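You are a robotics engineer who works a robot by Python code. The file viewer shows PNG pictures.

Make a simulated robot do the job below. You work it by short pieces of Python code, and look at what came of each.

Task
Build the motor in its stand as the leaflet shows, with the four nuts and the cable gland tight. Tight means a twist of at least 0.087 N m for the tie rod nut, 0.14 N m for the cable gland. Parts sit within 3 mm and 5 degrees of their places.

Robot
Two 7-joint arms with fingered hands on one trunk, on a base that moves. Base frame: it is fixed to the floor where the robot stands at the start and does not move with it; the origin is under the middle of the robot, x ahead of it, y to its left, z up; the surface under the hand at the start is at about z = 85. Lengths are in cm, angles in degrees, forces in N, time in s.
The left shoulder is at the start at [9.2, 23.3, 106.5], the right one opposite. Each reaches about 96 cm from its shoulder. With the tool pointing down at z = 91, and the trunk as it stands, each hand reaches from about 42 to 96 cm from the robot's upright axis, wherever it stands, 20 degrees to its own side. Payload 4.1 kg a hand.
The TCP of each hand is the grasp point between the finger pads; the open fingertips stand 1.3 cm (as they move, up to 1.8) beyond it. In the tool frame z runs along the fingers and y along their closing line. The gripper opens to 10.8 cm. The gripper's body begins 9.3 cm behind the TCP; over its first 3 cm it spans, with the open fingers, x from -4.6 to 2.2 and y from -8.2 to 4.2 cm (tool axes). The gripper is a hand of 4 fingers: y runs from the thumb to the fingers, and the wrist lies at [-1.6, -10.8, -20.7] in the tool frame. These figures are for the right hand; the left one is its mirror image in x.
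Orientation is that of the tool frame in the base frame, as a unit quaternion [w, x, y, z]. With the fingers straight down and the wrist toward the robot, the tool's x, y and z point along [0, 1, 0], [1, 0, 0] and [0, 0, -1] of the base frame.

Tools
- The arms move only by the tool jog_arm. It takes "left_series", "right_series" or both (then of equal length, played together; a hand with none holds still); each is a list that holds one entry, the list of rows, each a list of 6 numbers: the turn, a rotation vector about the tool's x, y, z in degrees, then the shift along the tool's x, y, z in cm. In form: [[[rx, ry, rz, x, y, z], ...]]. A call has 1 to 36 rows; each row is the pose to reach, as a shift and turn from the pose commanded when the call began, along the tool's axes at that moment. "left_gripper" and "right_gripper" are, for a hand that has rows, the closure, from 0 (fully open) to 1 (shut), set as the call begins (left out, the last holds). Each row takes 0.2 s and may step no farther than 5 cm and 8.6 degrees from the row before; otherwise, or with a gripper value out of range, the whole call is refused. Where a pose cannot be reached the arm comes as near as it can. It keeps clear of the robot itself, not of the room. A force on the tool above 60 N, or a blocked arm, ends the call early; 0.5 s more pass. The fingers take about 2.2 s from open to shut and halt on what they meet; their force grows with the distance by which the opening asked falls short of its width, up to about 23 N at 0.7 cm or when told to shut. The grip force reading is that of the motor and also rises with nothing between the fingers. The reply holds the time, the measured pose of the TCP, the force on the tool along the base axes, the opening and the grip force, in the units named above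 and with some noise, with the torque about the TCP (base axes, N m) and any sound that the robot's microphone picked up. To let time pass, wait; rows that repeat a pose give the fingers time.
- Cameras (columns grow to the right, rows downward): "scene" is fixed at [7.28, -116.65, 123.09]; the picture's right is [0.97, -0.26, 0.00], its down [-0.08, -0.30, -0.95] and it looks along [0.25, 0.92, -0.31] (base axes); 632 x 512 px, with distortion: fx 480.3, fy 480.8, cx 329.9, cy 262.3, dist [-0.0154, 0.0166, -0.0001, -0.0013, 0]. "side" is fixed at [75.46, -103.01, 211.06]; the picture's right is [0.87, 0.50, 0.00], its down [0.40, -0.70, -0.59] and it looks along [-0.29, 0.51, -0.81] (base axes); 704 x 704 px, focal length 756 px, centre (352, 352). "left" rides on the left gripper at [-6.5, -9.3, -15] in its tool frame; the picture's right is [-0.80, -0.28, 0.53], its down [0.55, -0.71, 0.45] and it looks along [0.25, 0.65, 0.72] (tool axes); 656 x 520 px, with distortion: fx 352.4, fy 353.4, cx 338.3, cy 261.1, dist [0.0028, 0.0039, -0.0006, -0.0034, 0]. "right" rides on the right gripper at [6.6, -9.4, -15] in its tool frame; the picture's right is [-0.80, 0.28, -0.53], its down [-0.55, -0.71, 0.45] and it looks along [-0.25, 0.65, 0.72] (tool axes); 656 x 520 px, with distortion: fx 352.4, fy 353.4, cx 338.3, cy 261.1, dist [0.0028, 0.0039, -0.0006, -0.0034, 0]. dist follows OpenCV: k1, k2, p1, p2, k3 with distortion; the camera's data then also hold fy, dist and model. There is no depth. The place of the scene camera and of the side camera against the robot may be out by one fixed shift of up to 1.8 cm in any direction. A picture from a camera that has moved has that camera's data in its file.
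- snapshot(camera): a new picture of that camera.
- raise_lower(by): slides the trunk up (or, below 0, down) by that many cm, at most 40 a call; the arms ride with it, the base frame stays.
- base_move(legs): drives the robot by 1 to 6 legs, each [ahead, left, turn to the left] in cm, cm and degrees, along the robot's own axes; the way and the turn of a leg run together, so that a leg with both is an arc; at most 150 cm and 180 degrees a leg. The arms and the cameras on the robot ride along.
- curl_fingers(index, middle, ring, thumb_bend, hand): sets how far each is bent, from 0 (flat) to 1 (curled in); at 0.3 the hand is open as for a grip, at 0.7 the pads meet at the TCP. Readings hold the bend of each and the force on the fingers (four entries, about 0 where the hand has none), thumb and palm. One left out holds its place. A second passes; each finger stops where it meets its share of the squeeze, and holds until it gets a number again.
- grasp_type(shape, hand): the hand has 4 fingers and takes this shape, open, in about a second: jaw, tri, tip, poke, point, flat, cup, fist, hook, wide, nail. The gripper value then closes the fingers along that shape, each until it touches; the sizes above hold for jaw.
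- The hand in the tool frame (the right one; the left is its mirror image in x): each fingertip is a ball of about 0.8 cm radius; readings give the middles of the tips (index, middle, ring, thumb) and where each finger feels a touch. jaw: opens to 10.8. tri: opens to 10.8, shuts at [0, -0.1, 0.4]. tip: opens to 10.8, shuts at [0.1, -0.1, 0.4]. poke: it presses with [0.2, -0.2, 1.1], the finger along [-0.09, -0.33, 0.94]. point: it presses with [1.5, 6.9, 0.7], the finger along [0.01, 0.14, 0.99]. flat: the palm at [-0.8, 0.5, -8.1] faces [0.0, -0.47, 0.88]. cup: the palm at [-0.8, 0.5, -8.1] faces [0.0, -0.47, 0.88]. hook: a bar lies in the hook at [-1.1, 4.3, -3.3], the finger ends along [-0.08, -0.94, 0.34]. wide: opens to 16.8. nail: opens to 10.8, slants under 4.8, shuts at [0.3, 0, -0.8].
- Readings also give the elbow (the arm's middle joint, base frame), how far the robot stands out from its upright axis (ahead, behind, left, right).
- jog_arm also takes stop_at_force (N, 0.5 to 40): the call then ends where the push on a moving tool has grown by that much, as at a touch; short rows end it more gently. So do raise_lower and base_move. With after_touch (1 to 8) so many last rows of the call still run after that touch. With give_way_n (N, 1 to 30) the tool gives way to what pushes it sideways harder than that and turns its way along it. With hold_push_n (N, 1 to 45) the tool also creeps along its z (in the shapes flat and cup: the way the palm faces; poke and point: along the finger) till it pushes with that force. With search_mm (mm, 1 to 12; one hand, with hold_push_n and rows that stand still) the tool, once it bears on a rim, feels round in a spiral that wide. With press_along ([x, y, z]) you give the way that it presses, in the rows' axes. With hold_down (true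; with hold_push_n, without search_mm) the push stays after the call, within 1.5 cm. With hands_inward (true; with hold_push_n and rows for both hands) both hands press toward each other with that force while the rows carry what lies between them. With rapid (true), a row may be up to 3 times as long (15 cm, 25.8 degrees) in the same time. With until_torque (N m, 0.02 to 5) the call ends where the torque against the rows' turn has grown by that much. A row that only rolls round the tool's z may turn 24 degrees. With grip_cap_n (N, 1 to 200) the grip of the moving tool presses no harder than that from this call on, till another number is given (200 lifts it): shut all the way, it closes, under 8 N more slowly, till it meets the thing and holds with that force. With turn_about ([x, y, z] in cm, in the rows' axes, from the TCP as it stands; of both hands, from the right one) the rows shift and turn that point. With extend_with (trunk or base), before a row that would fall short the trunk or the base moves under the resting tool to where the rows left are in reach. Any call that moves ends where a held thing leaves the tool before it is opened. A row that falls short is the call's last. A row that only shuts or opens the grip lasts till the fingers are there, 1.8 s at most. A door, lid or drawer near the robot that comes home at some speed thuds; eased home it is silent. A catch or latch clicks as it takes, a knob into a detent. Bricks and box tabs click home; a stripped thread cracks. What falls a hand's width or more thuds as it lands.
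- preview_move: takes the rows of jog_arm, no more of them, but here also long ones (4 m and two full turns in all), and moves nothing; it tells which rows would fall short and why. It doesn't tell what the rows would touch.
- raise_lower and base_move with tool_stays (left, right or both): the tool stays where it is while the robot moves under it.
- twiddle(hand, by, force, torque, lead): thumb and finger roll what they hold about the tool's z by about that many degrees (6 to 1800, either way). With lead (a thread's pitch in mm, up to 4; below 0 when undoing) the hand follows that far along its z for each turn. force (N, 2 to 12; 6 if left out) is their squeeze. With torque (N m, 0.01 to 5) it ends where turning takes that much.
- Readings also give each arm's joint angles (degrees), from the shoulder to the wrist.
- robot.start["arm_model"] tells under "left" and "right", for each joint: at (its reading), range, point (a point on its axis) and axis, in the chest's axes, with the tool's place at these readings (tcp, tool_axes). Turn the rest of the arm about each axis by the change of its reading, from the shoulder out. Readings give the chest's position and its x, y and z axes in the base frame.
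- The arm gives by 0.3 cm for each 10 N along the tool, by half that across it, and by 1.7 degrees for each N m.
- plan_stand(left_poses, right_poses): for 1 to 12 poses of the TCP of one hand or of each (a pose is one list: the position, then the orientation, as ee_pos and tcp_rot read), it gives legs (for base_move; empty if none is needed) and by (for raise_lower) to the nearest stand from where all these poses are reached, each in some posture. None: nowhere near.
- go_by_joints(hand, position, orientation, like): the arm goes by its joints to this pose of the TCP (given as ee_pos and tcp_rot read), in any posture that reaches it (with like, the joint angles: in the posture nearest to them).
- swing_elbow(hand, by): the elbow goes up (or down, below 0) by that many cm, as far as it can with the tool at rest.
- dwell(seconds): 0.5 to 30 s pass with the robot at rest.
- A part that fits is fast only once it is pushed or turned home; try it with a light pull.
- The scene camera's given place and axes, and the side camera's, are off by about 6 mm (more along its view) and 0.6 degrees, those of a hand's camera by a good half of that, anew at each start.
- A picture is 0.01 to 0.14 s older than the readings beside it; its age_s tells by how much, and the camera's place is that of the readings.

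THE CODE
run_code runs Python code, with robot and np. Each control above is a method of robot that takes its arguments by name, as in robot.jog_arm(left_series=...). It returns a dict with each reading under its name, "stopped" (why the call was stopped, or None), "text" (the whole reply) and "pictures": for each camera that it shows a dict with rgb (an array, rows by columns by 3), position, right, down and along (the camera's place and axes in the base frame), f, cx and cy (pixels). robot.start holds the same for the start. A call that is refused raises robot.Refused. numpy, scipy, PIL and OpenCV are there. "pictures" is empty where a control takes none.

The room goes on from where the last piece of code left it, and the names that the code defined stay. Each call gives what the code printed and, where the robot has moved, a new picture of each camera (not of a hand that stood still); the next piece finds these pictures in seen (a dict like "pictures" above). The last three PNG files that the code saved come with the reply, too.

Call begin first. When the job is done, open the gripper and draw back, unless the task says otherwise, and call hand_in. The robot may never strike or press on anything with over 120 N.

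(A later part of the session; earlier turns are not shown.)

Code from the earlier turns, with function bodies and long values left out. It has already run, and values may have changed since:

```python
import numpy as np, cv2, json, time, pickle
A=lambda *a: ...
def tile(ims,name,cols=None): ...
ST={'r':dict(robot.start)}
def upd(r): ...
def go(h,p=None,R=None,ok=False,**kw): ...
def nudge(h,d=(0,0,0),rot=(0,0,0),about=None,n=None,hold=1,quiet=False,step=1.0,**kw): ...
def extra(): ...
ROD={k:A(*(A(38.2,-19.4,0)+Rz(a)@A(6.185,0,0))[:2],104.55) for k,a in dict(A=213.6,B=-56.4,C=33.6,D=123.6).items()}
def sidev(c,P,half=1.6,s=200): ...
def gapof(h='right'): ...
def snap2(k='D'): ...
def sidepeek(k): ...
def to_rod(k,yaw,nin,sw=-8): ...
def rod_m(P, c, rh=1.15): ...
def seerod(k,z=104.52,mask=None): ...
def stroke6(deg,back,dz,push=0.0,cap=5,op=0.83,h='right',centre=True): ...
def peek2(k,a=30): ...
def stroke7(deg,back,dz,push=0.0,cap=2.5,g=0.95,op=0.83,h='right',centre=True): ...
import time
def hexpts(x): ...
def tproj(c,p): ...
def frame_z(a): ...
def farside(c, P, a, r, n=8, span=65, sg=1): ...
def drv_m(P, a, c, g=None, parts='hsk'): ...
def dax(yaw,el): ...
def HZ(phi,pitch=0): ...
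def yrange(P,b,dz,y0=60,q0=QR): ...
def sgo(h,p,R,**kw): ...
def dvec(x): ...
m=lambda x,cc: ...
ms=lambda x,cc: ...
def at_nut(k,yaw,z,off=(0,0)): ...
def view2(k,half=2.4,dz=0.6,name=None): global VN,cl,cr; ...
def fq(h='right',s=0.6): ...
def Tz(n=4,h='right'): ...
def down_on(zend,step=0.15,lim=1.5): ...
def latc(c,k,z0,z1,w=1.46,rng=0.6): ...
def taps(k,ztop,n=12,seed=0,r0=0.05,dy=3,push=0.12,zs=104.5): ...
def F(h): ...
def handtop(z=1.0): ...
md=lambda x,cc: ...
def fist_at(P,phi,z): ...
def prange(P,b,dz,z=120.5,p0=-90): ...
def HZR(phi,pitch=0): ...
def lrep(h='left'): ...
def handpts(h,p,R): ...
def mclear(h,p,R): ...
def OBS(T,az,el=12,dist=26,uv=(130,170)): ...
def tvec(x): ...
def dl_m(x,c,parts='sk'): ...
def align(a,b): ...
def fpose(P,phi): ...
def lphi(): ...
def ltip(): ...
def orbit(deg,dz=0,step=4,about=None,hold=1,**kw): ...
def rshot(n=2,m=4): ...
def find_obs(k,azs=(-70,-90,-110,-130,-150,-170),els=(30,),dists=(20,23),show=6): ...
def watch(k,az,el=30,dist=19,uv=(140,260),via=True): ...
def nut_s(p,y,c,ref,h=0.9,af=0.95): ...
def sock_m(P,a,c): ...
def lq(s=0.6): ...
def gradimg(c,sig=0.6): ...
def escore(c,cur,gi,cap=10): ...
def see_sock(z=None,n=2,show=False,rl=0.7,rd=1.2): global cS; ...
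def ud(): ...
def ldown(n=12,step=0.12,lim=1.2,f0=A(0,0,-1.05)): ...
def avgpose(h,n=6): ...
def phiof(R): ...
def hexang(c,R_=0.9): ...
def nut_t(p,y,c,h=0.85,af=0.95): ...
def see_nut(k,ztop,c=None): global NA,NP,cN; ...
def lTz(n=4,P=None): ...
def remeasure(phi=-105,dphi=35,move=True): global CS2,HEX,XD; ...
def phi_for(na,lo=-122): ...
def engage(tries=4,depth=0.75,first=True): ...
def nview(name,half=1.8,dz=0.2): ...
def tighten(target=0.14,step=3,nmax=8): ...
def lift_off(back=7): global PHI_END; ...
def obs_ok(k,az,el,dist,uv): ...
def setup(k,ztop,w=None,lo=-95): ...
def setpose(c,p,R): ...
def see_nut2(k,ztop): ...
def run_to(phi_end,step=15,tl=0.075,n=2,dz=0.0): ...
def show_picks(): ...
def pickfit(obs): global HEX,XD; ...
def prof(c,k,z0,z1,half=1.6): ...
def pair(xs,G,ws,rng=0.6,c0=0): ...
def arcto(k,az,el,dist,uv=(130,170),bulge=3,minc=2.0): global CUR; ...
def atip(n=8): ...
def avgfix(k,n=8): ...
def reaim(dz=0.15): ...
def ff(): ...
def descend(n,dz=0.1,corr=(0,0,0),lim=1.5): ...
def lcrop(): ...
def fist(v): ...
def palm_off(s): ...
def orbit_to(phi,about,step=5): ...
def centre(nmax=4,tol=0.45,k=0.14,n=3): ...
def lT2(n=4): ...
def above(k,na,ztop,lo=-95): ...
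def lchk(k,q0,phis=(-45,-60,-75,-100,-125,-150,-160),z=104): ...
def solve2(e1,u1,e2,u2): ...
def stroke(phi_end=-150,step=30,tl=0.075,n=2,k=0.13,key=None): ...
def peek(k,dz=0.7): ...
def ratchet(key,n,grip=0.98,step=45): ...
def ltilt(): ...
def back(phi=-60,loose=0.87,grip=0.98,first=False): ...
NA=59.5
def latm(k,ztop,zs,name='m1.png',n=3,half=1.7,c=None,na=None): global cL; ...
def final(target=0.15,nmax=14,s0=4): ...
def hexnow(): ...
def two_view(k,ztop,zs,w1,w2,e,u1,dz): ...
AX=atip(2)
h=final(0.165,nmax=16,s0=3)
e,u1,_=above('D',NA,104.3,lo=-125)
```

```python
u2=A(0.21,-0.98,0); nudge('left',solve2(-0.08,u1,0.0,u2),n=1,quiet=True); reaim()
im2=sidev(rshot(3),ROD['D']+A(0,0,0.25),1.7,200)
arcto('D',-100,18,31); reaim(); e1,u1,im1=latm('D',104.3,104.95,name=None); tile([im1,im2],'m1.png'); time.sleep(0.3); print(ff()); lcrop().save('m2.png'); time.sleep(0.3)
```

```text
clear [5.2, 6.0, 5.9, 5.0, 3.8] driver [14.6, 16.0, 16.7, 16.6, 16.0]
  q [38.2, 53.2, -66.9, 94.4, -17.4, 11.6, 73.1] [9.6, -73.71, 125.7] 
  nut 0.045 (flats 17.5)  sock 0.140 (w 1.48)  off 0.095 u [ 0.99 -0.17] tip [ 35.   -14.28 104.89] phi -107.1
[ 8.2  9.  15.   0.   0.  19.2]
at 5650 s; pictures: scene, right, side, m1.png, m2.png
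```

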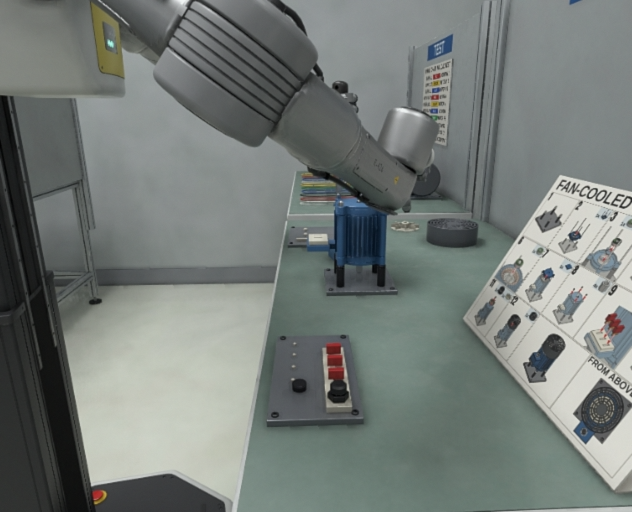

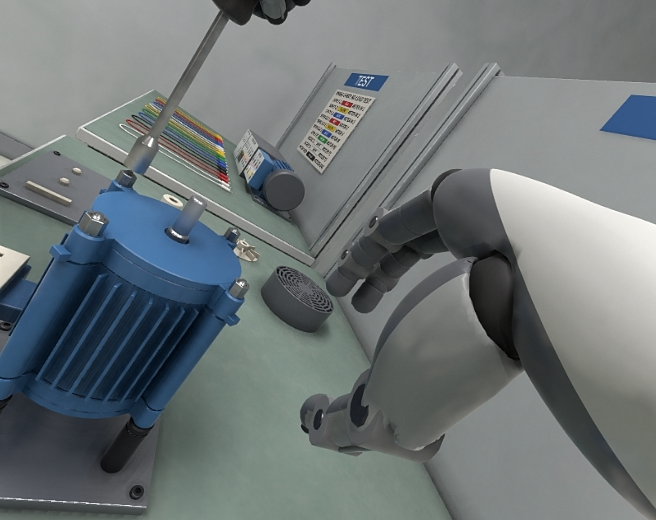

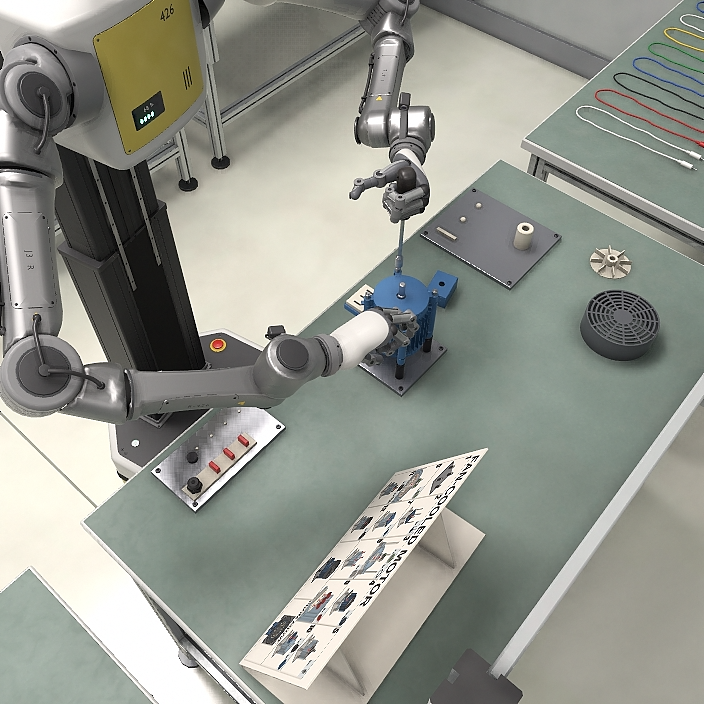

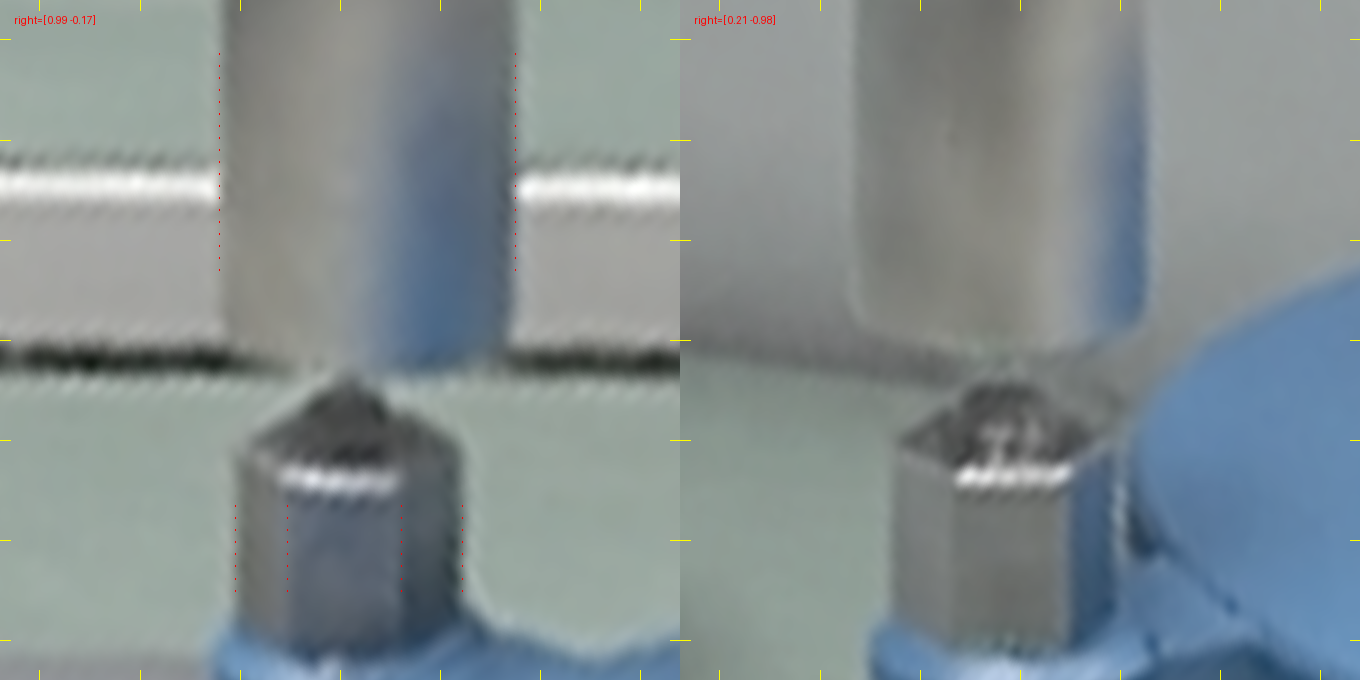

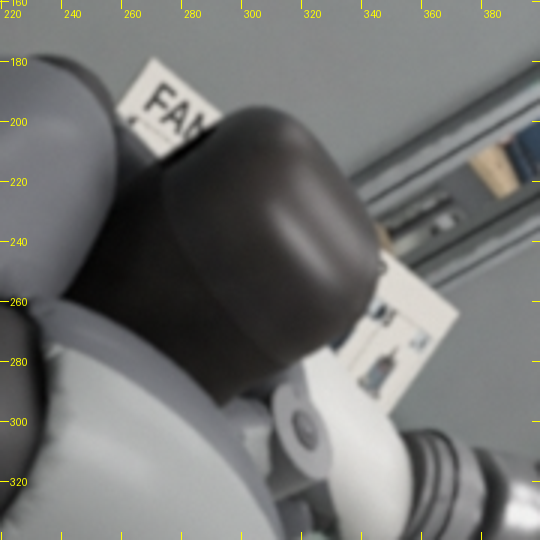

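```python
nudge('left',solve2(e1,u1,-0.01,u2),(0,0,1.0),about=ltip(),n=1,quiet=True); reaim(); e1,u1,im1=latm('D',104.3,104.95,name=None)
ok=descend(1,0.25,corr=solve2(e1,u1,0,u2)); e1,u1,im1=latm('D',104.3,104.7,name=None)
if ok and abs(e1)<0.04: ok=descend(9,0.1,corr=solve2(e1*0.7,u1,0,u2))
tile([im1,sidev(rshot(3),ROD['D']+A(0,0,-0.2),1.7,200)],'m1.png'); time.sleep(0.3)
```

```text
nut 0.050 (flats 17.5)  sock 0.035 (w 1.47)  off -0.015 u [ 0.99 -0.17] tip [ 34.95 -14.41 104.94] phi -106.2
   tip [ 34.78 -14.38 104.78] phi -106.2 F [ 0.11 -0.09 -1.17] ff [8.2, 9.1, 14.9, 0.1, 0.0, 19.2] 
  nut 0.040 (flats 18.5)  sock 0.010 (w 1.48)  off -0.030 u [ 0.99 -0.17] tip [ 34.78 -14.37 104.78] phi -106.2
   tip [ 34.99 -14.28 104.56] phi -106.2 F [-0.31 -0.18 -1.1 ] ff [8.2, 8.9, 15.0, 0.1, 0.0, 19.3] 
   tip [ 35.05 -14.29 104.59] phi -106.2 F [-0.27 -0.26 -1.3 ] ff [8.1, 9.0, 14.9, 0.0, 0.0, 19.1] 
   tip [ 34.92 -14.28 104.43] phi -106.2 F [-0.22  0.2  -1.19] ff [8.1, 8.9, 14.9, 0.0, 0.0, 19.0] 
   tip [ 35.11 -14.37 104.27] phi -106.2 F [-0.08  0.02 -1.31] ff [8.2, 9.0, 14.7, 0.1, 0.0, 19.2] 
   tip [ 35.11 -14.29 104.19] phi -106.2 F [-0.18 -0.18 -1.13] ff [8.2, 9.0, 14.9, 0.0, 0.0, 19.3] 
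   tip [ 35.06 -14.27 104.09] phi -106.2 F [ 0.03  0.31 -1.12] ff [8.4, 9.0, 14.9, 0.0, 0.0, 19.2] 
   tip [ 34.96 -14.29 104.15] phi -106.2 F [-0.03 -0.1  -1.22] ff [8.3, 9.0, 14.9, 0.0, 0.1, 19.1] 
   tip [ 35.01 -14.45 103.88] phi -106.2 F [ 0.42  0.1  -0.94] ff [8.4, 9.0, 14.9, 0.1, 0.0, 19.2] 
   tip [ 34.81 -14.35 103.69] phi -106.1 F [ 0.09  0.02 -1.1 ] ff [8.4, 9.1, 14.8, 0.1, 0.0, 19.2]
at 5666 s; pictures: scene, left, side, m1.png
```

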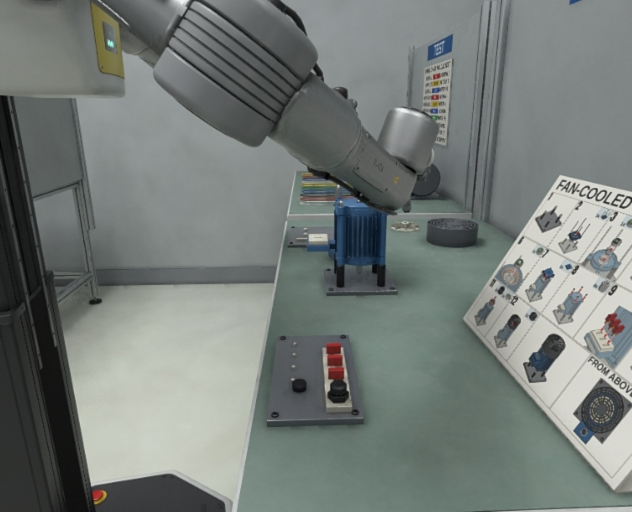

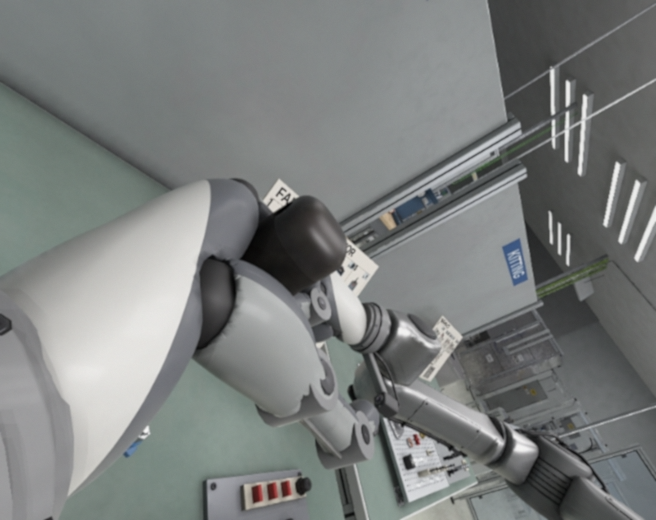

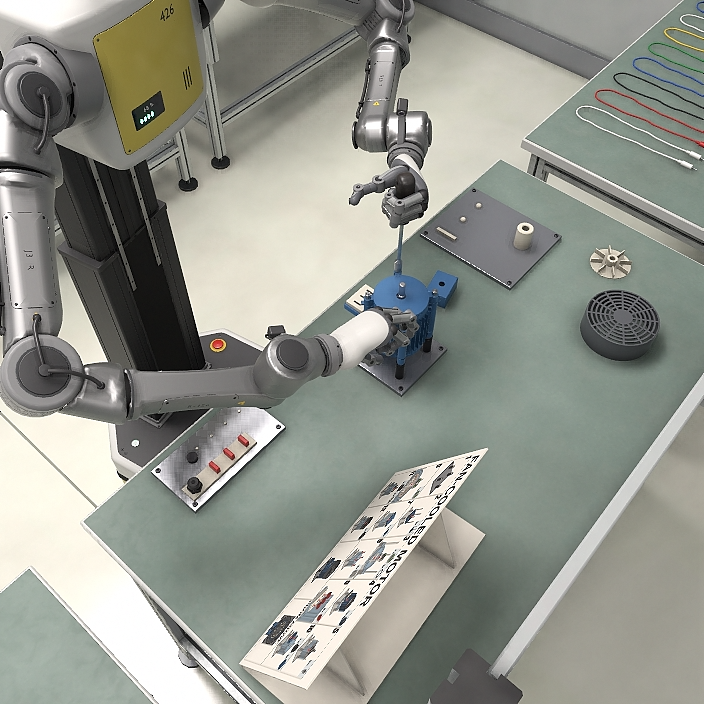

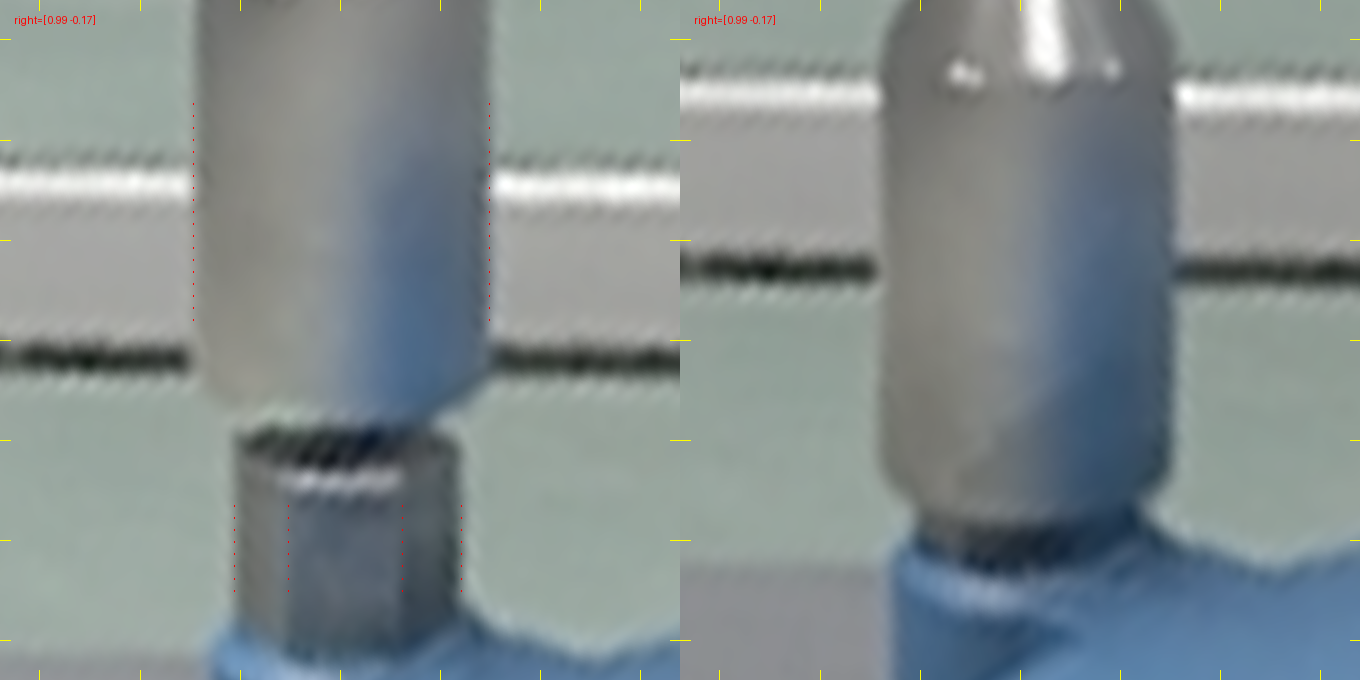

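```python
AX=A(34.95,-14.33,103.8)
def final(target=0.165,nmax=14,s0=3):
    hist=[]
    for i in range(nmax):
        s=s0 if (not hist or hist[-1]<0.04) else (1.5 if len(hist)<2 or hist[-1]-hist[-2]>0.03 else 3)
        orbit(s,step=1.5); T,f=lT2(4); hist.append(T[2])
        if T[2]>target-0.02:
            T2,f=lT2(5); hist[-1]=(4*T[2]+5*T2[2])/9
            if hist[-1]>target: break
        if np.hypot(*f[:2])>1.5: nudge('left',(np.clip(.12*f[0],-.25,.25),np.clip(.12*f[1],-.25,.25),0),n=2,quiet=True)
        if ff()[5]<10 or extra() or lphi()<-155: break
    return hist
h=final(0.17,nmax=14,s0=3); print(np.round(h,3))
tile([lcrop(),sidev(rshot(3),ROD['D']+A(0,0,-0.2),1.7,160)],'m2.png'); time.sleep(0.3)
```

```text
phi -108.9 tip [ 35.   -14.34 103.8 ] Tz -0.006 Txy [ 0.06 -0.01] F [-0.1 -0.3 -1. ] ff [8.4, 9.0, 15.3, 0.0, 0.0, 19.4] 
   phi -112.2 tip [ 34.86 -14.36 103.86] Tz -0.001 Txy [-0.    0.01] F [ 0.1 -0.  -0.9] ff [8.5, 9.0, 15.2, 0.0, 0.0, 19.3] 
   phi -115.0 tip [ 34.94 -14.24 103.93] Tz 0.049 Txy [-0.01 -0.03] F [ 0.   0.1 -0.8] ff [8.3, 9.3, 15.2, 0.0, 0.0, 19.2] 
   phi -116.4 tip [ 34.89 -14.18 103.75] Tz 0.076 Txy [ 0.04 -0.05] F [-0.  -0.3 -0.5] ff [8.4, 9.6, 15.1, 0.1, 0.0, 19.0] 
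   phi -119.6 tip [ 34.85 -14.36 103.8 ] Tz 0.097 Txy [ 0.01 -0.06] F [-0.4 -0.  -0.4] ff [8.4, 9.7, 14.8, 0.1, 0.1, 19.1] 
   phi -122.3 tip [ 35.   -14.27 103.88] Tz 0.084 Txy [-0.01 -0.06] F [-0.4  0.  -1.8] ff [8.4, 9.9, 15.0, 0.0, 0.1, 19.4] 
   phi -125.5 tip [ 34.97 -14.41 103.76] Tz 0.118 Txy [-0.03 -0.09] F [-0.8  0.2 -1. ] ff [8.3, 9.8, 14.5, 0.1, 0.0, 19.5] 
   phi -126.7 tip [ 34.96 -14.31 103.79] Tz 0.130 Txy [-0.03 -0.03] F [-0.4  0.3 -0.3] ff [8.4, 9.7, 14.4, 0.0, 0.0, 19.4] 
   phi -129.6 tip [ 34.93 -14.33 103.71] Tz 0.118 Txy [-0.05 -0.04] F [-0.5  0.4 -0.9] ff [8.5, 9.9, 14.4, 0.1, 0.0, 19.6] 
   phi -132.8 tip [ 35.1  -14.28 103.89] Tz 0.132 Txy [-0.01 -0.03] F [-0.7  0.  -1.1] ff [8.4, 9.9, 14.7, 0.0, 0.1, 19.9] 
   phi -136.0 tip [ 34.95 -14.27 103.86] Tz 0.142 Txy [-0.02 -0.07] F [-0.7  0.1 -0.5] ff [8.5, 10.0, 14.5, 0.1, 0.0, 20.0] 
   phi -138.8 tip [ 34.97 -14.33 103.64] Tz 0.151 Txy [-0.01 -0.1 ] F [-0.9  0.2 -0.6] ff [8.7, 10.0, 14.2, 0.0, 0.0, 20.0] 
   phi -138.8 tip [ 34.97 -14.33 103.64] Tz 0.154 Txy [-0.05 -0.06] F [-0.7  0.4 -0.6] ff [8.7, 10.0, 14.2, 0.0, 0.0, 20.0] 
   phi -141.8 tip [ 35.08 -14.39 103.74] Tz 0.194 Txy [-0.12 -0.13] F [-1.4  0.8 -1.3] ff [8.4, 10.4, 13.6, 0.1, 0.0, 19.9] 
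   phi -141.8 tip [ 35.08 -14.39 103.74] Tz 0.189 Txy [-0.08 -0.15] F [-1.5  0.6 -1.2] ff [8.5, 10.2, 13.6, 0.0, 0.0, 19.9] 
[-0.01 -0.    0.05  0.08  0.1   0.08  0.12  0.13  0.12  0.13  0.14  0.15  0.19]
at 5709 s; pictures: scene, left, side, m2.png
```

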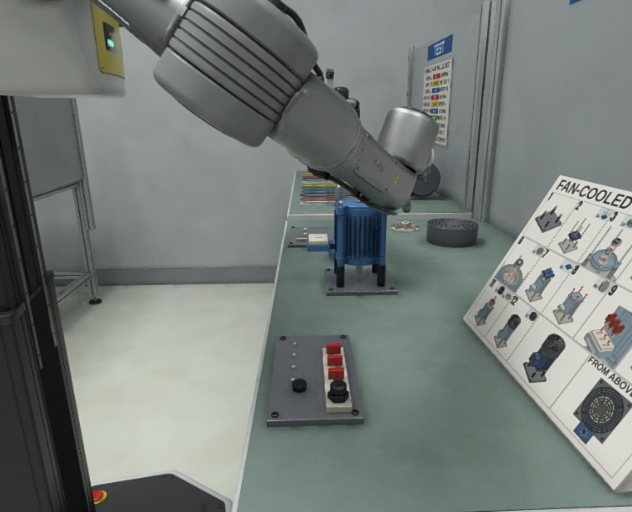

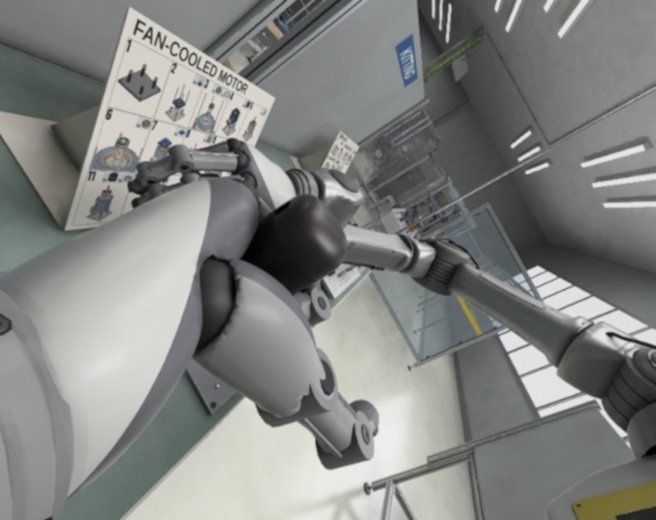

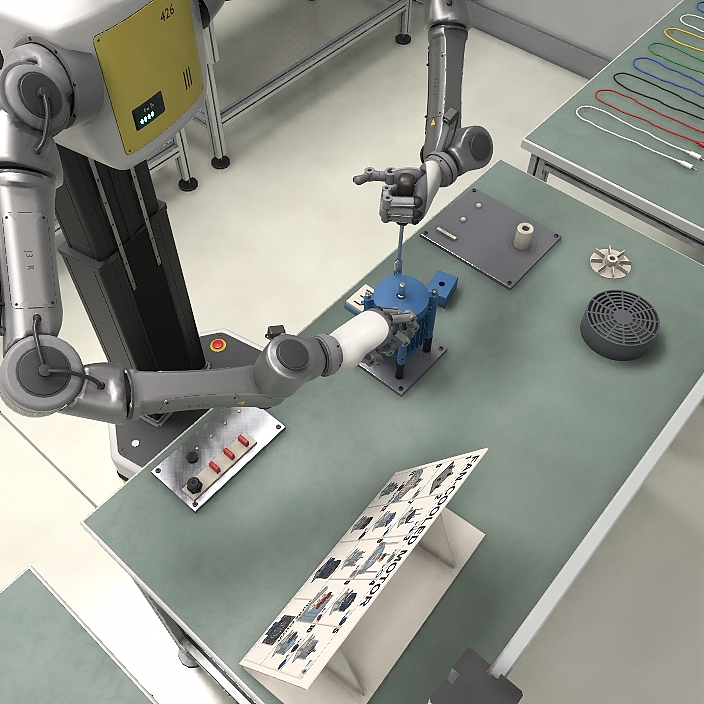

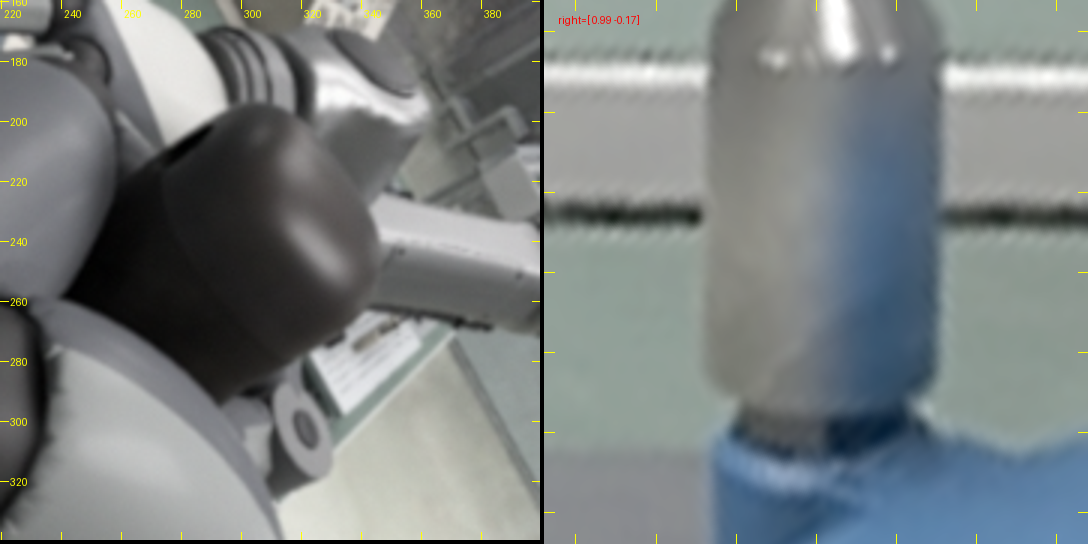

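```python
nudge('left',(-0.14,0.07,0),n=2,quiet=True); lT2(4)
for i in range(5):
    orbit(1.5,step=1.5); T,f=lT2(6)
    if T[2]>0.205: break
upd(robot.dwell(seconds=10)); lT2(8)
```

```text
phi -142.0 tip [ 34.94 -14.23 103.69] Tz 0.187 Txy [-0.02 -0.11] F [-0.8  0.2 -1.2] ff [8.6, 10.2, 13.6, 0.0, 0.0, 19.8] 
   phi -143.6 tip [ 34.88 -14.42 103.87] Tz 0.182 Txy [-0.03 -0.06] F [-0.5  0.2 -0.8] ff [8.8, 10.0, 13.5, 0.0, 0.0, 19.8] 
   phi -144.9 tip [ 34.8  -14.25 103.88] Tz 0.136 Txy [-0.07 -0.08] F [-0.5  0.3 -0.2] ff [8.7, 9.8, 13.8, 0.0, 0.0, 19.8] 
   phi -146.5 tip [ 34.81 -14.4  103.86] Tz 0.156 Txy [-0.05 -0.05] F [-0.   0.2 -0.8] ff [9.1, 9.9, 13.6, 0.0, 0.0, 20.0] 
   phi -147.9 tip [ 34.92 -14.3  103.86] Tz 0.165 Txy [-0.03 -0.05] F [-0.4  0.2 -1.2] ff [8.8, 10.0, 14.0, 0.1, 0.2, 20.1] 
   phi -149.2 tip [ 34.89 -14.35 103.95] Tz 0.160 Txy [-0.05 -0.08] F [-0.3  0.3 -0.8] ff [9.0, 9.9, 13.5, 0.0, 0.0, 20.2] 
   phi -149.2 tip [ 34.89 -14.35 103.96] Tz 0.152 Txy [-0.08 -0.05] F [-0.2  0.3 -0.6] ff [9.0, 9.9, 13.6, 0.1, 0.1, 20.1]
at 5743 s; pictures: scene, left, side
```

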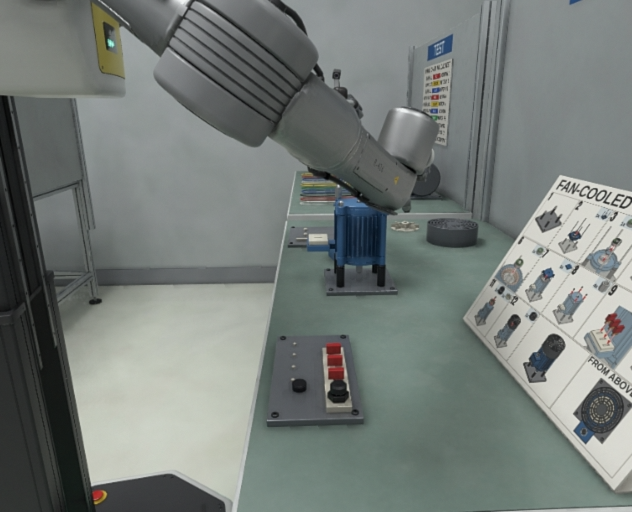

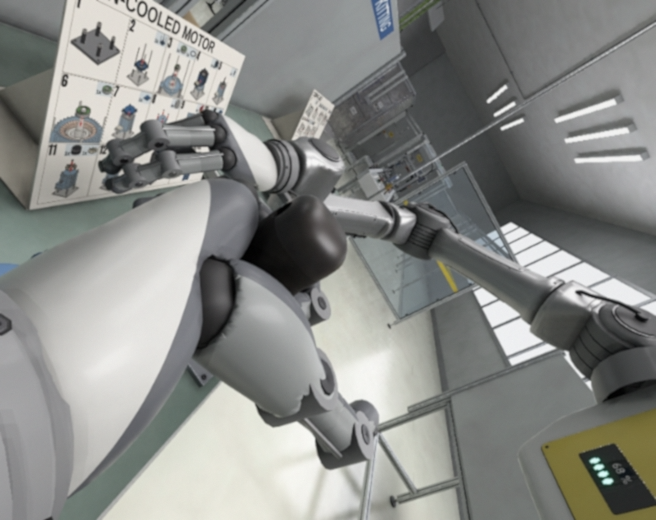

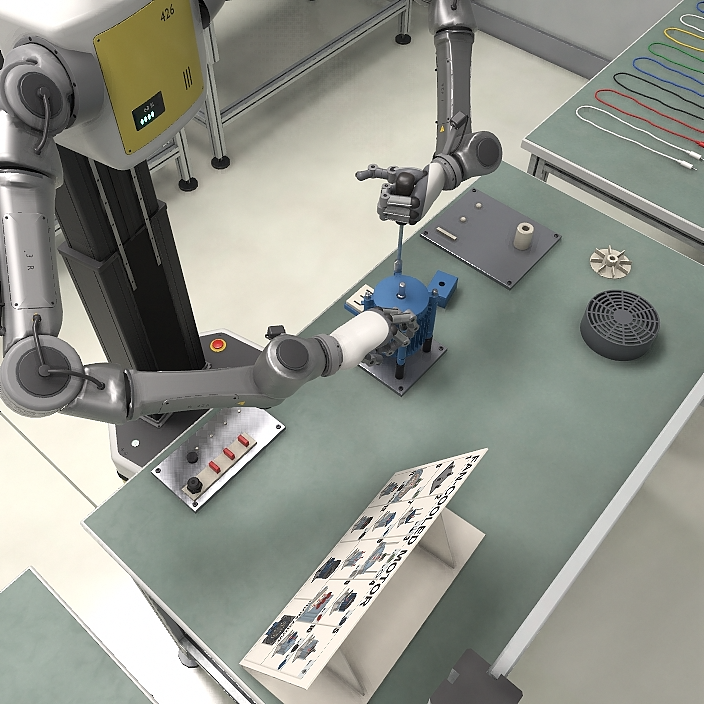

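```python
orbit(-5,step=1.5); lT2(3); AX=A(34.9,-14.3,103.65)
fist(0.93); fist(0.87); palm_off(0.3); orbit_to(-42,AX,step=6); go('left',*fpose(AX,-42),step=0.3,astep=1.5,quiet=True,ok=True)
for v in (0.94,0.96,0.98,1.0):
    fist(v); T,f=lT2(3)
lcrop().save('m2.png'); time.sleep(0.3); print(ST['r']['left_joint angles'])
```

```text
phi -144.5 tip [ 34.79 -14.54 103.74] Tz -0.015 Txy [-0.02 -0.02] F [-0.2  0.  -1. ] ff [8.8, 9.3, 15.0, 0.1, 0.0, 20.6] 
   phi -41.8 tip [ 34.94 -14.17 103.82] Tz 0.008 Txy [0.04 0.  ] F [ 0.1  0.2 -0.1] ff [1.8, 0.3, 0.2, 0.0, 0.0, 2.3] 
   phi -41.8 tip [ 34.98 -14.11 103.8 ] Tz 0.005 Txy [-0.07  0.  ] F [ 0.4  1.  -0.1] ff [8.3, 8.7, 3.2, 0.0, 0.0, 18.9] 
   phi -41.8 tip [ 34.97 -14.22 103.72] Tz 0.020 Txy [-0.1  -0.06] F [-0.1  1.4 -0.1] ff [10.8, 10.4, 11.7, 0.0, 0.1, 30.9] 
   phi -41.8 tip [ 35.03 -14.21 103.73] Tz -0.013 Txy [-0.07 -0.05] F [0.6 1.2 0.1] ff [7.2, 11.3, 13.7, 0.1, 0.0, 28.7] 
[-1.3, -4.7, -30.9, 116.8, -45.9, -37.7, 130.0]
at 5765 s; pictures: scene, left, side, m2.png
```

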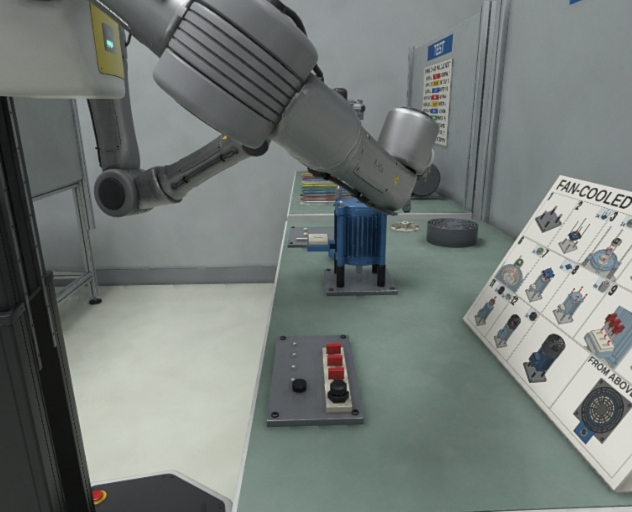

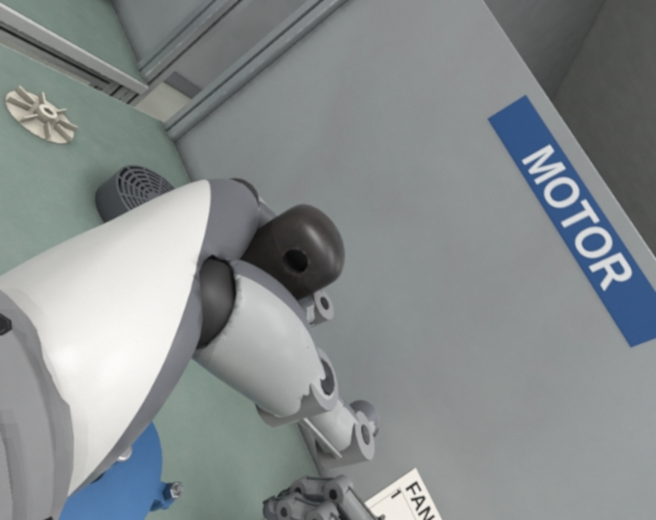

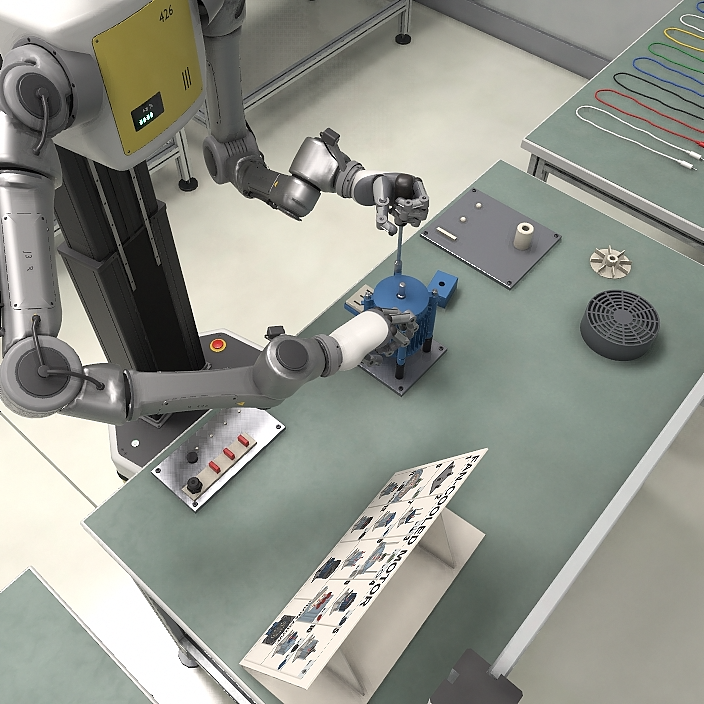

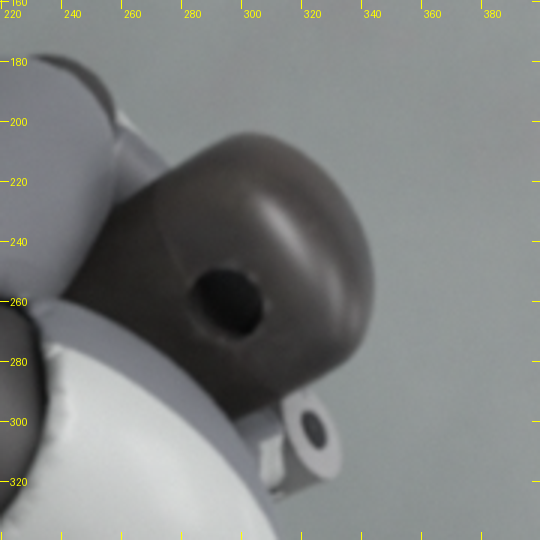

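```python
nudge('left',(0.05,0.14,0.3),n=3,quiet=True); centre(2); im1=sidev(rshot(3),ROD['D']+A(0,0,-0.2),1.7,160)
def creep(nmax,step=4,tmax=0.205):
    hist=[]
    for i in range(nmax):
        s=step if not(len(hist)>1 and hist[-1]-hist[-2]>0.04) else 1.5
        orbit(s,step=2); T,f=lT2(4); hist.append(T[2])
        if T[2]>tmax:
            T2,f=lT2(4); hist[-1]=(T[2]+T2[2])/2
            if hist[-1]>tmax: break
        if np.hypot(*f[:2])>1.0: nudge('left',(np.clip(.1*f[0],-.2,.2),np.clip(.1*f[1],-.2,.2),0),n=1,quiet=True)
        if ff()[5]<10 or extra() or lphi()<-152 or abs(f[2])>6: break
    print(np.round(hist,3)); return hist
h=creep(14); tile([im1,sidev(rshot(3),ROD['D']+A(0,0,-0.2),1.7,160),lcrop()],'m2.png'); time.sleep(0.3)
```

```text
phi -41.9 z 104.07  Tz 0.009 Txy [-0.03 -0.04] F [ 0.4  1.2 -1.4] ff [7.0, 11.1, 13.6, 0.1, 0.0, 28.4] 
   phi -41.6 z 104.03  Tz -0.019 Txy [-0.01 -0.02] F [ 0.3  0.5 -0.8] ff [6.8, 10.8, 14.1, 0.1, 0.0, 28.2] 
   phi -45.4 tip [ 35.08 -13.86 104.11] Tz 0.125 Txy [0.01 0.02] F [0.4 0.  2.6] ff [6.3, 10.5, 13.4, 0.0, 0.1, 26.8] 
   phi -49.3 tip [ 34.94 -14.02 104.07] Tz 0.170 Txy [0.03 0.01] F [ 0.5 -0.2 -0.9] ff [6.2, 10.6, 13.3, 0.0, 0.1, 26.3] 
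   phi -50.7 tip [ 35.13 -13.95 104.09] Tz 0.200 Txy [0.03 0.03] F [ 0.5 -0.   1.8] ff [6.0, 10.7, 12.9, 0.1, 0.0, 25.8] 
   phi -54.7 tip [ 34.98 -13.87 104.03] Tz 0.201 Txy [ 0.01 -0.02] F [ 0.4 -0.3  2.8] ff [5.8, 10.4, 13.1, 0.0, 0.0, 25.2] 
   phi -58.6 tip [ 34.97 -14.09 104.09] Tz 0.206 Txy [0.04 0.07] F [ 0.7 -0.2 -0. ] ff [6.2, 10.4, 12.8, 0.0, 0.0, 24.8] 
   phi -58.6 tip [ 34.97 -14.09 104.09] Tz 0.194 Txy [ 0.06 -0.04] F [ 0.3 -0.2 -0. ] ff [6.3, 10.3, 12.9, 0.0, 0.0, 25.0] 
   phi -62.8 tip [ 35.07 -13.93 103.98] Tz 0.196 Txy [0.04 0.01] F [ 0.2 -0.3 -1.1] ff [6.0, 10.3, 12.7, 0.1, 0.0, 24.7] 
   phi -66.5 tip [ 35.01 -14.11 104.02] Tz 0.224 Txy [ 0.04 -0.01] F [ 0.3 -0.4 -0.1] ff [6.0, 10.3, 12.7, 0.1, 0.1, 24.3] 
   phi -66.8 tip [ 34.99 -14.07 104.03] Tz 0.228 Txy [0.07 0.04] F [ 0.3 -0.5 -0.4] ff [5.9, 10.3, 12.7, 0.1, 0.0, 24.0] 
[0.12 0.17 0.2  0.2  0.2  0.2  0.23]
at 5796 s; pictures: scene, left, side, m2.png
```

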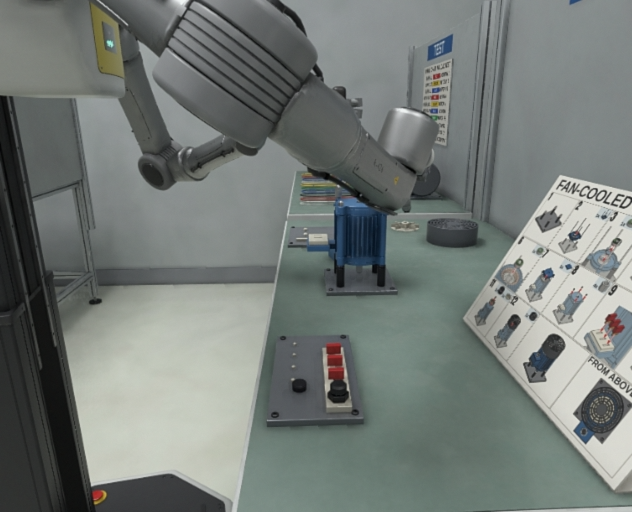

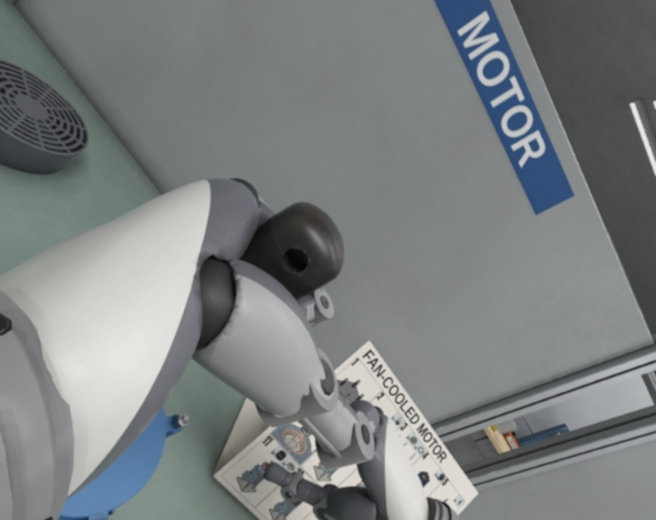

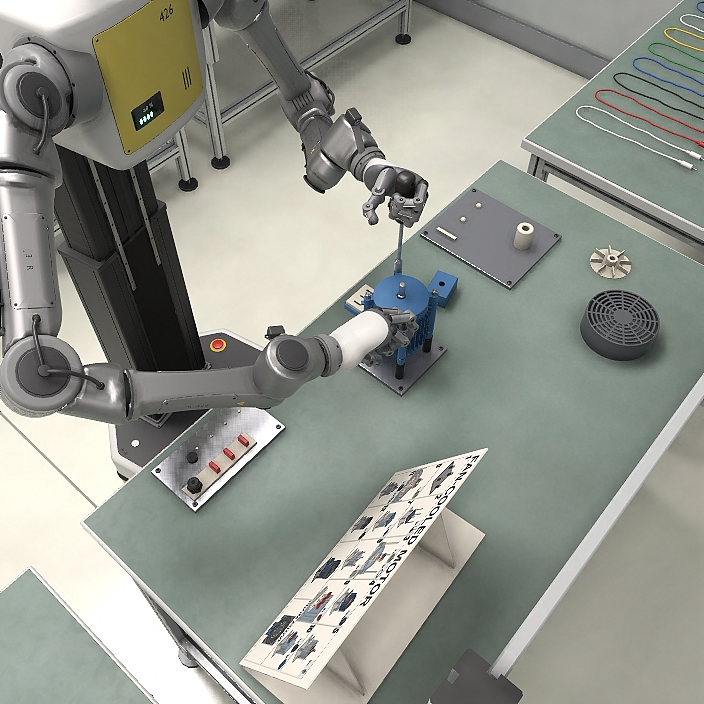

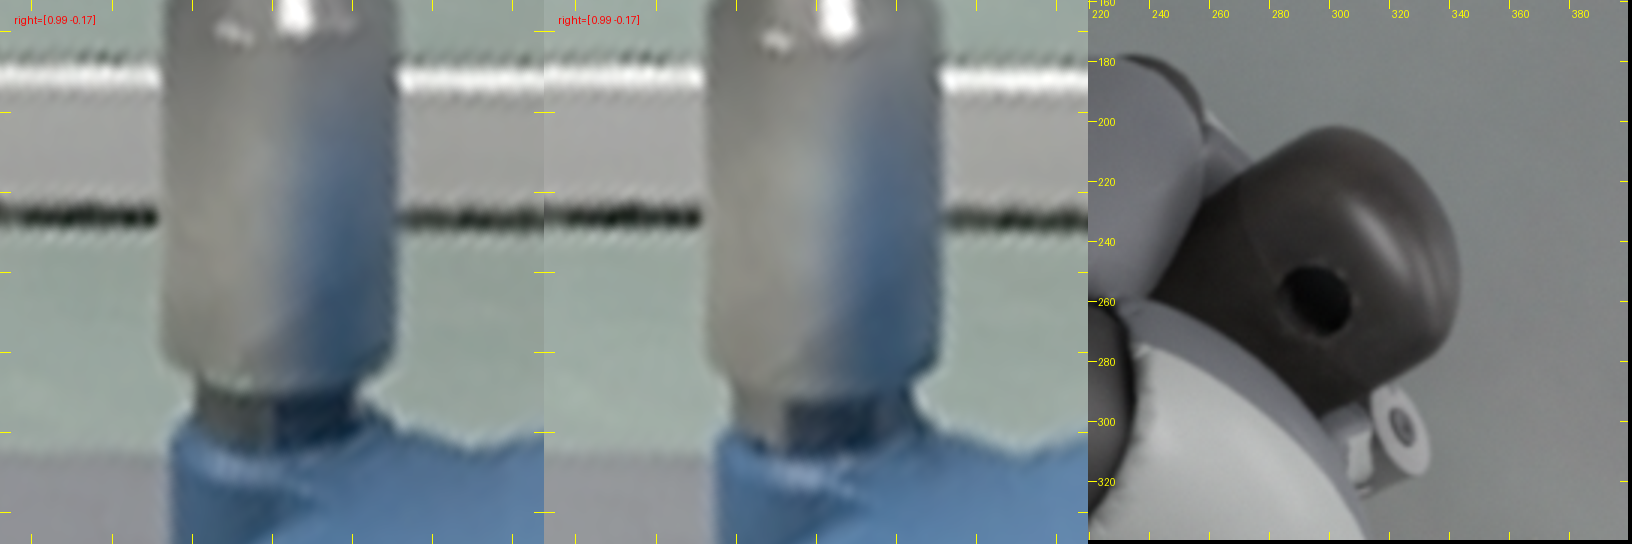

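```python
ok=lift_off(back=6.5); print(ff())
if ff()[5]<15: fist(1.0)
nudge('left',(0,0,3),step=1,quiet=True)
c=rshot(4); FL={}
for k in 'DAB': see_nut(k,104.3,c); FL[k]=NA
print(FL)
if ok: remeasure(); hexnow(); print(ff())
```

```text
phi -60.8 z 104.08  Tz 0.008 Txy [0.   0.03] F [ 0.5 -0.1 -1. ] ff [6.0, 9.7, 14.1, 0.0, 0.0, 24.1] 
   tip [ 35.13 -13.95 104.35] phi -60.8 F [ 0.08 -0.01 -1.06] ff [6.1, 9.7, 14.2, 0.0, 0.0, 23.9] 
   tip [ 34.85 -14.07 104.66] phi -60.7 F [-0.19 -0.13 -0.47] ff [3.1, 7.1, 11.7, 0.0, 0.0, 16.3] 
   tip [ 35.1  -14.2  105.02] phi -60.8 F [-0.14  0.28 -1.31] ff [4.7, 8.8, 7.6, 0.0, 0.1, 8.8] 
   tip [ 35.06 -14.07 105.23] phi -60.8 F [ 0.06  0.05 -1.05] ff [4.8, 8.9, 7.5, 0.0, 0.0, 8.9] 
[4.8 9.  7.5 0.  0.  9. ]
nut [ 34.8  -14.28 104.3 ] flats 25.0 score 0.58
nut [ 33.08 -22.83 104.3 ] flats 28.2 score 0.51
nut [ 41.71 -24.7  104.3 ] flats 34.3 score 0.55
{'D': np.float64(24.954989090472168), 'A': np.float64(28.193429609399494), 'B': np.float64(34.32250862998899)}
XD [18.63  2.02 -7.07 -5.29 -0.09] [18.67  1.99 -6.9  -5.16 -1.79] used 110/135 med 0.49px in 0.58 at fist [ 0.08  0.31 -7.47]
[(np.float64(16.0), array([-0.08,  0.24, 31.45,  0.56]), np.float64(0.64)), (np.float64(15.8), array([ 0.08,  0.16, 66.03,  0.57]), np.float64(0.6)), (np.float64(15.8), array([ 0.17, -0.1 , -4.  ,  0.56]), np.float64(0.62))]
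HEX 15.9
(np.float64(17.6), array([  0.17,   0.01, -27.18,   0.56]), np.float64(0.64))
[12.1 13.6  9.9  0.   0.1 26.6]
at 5835 s; pictures: scene, right, left, side, m8.png
```

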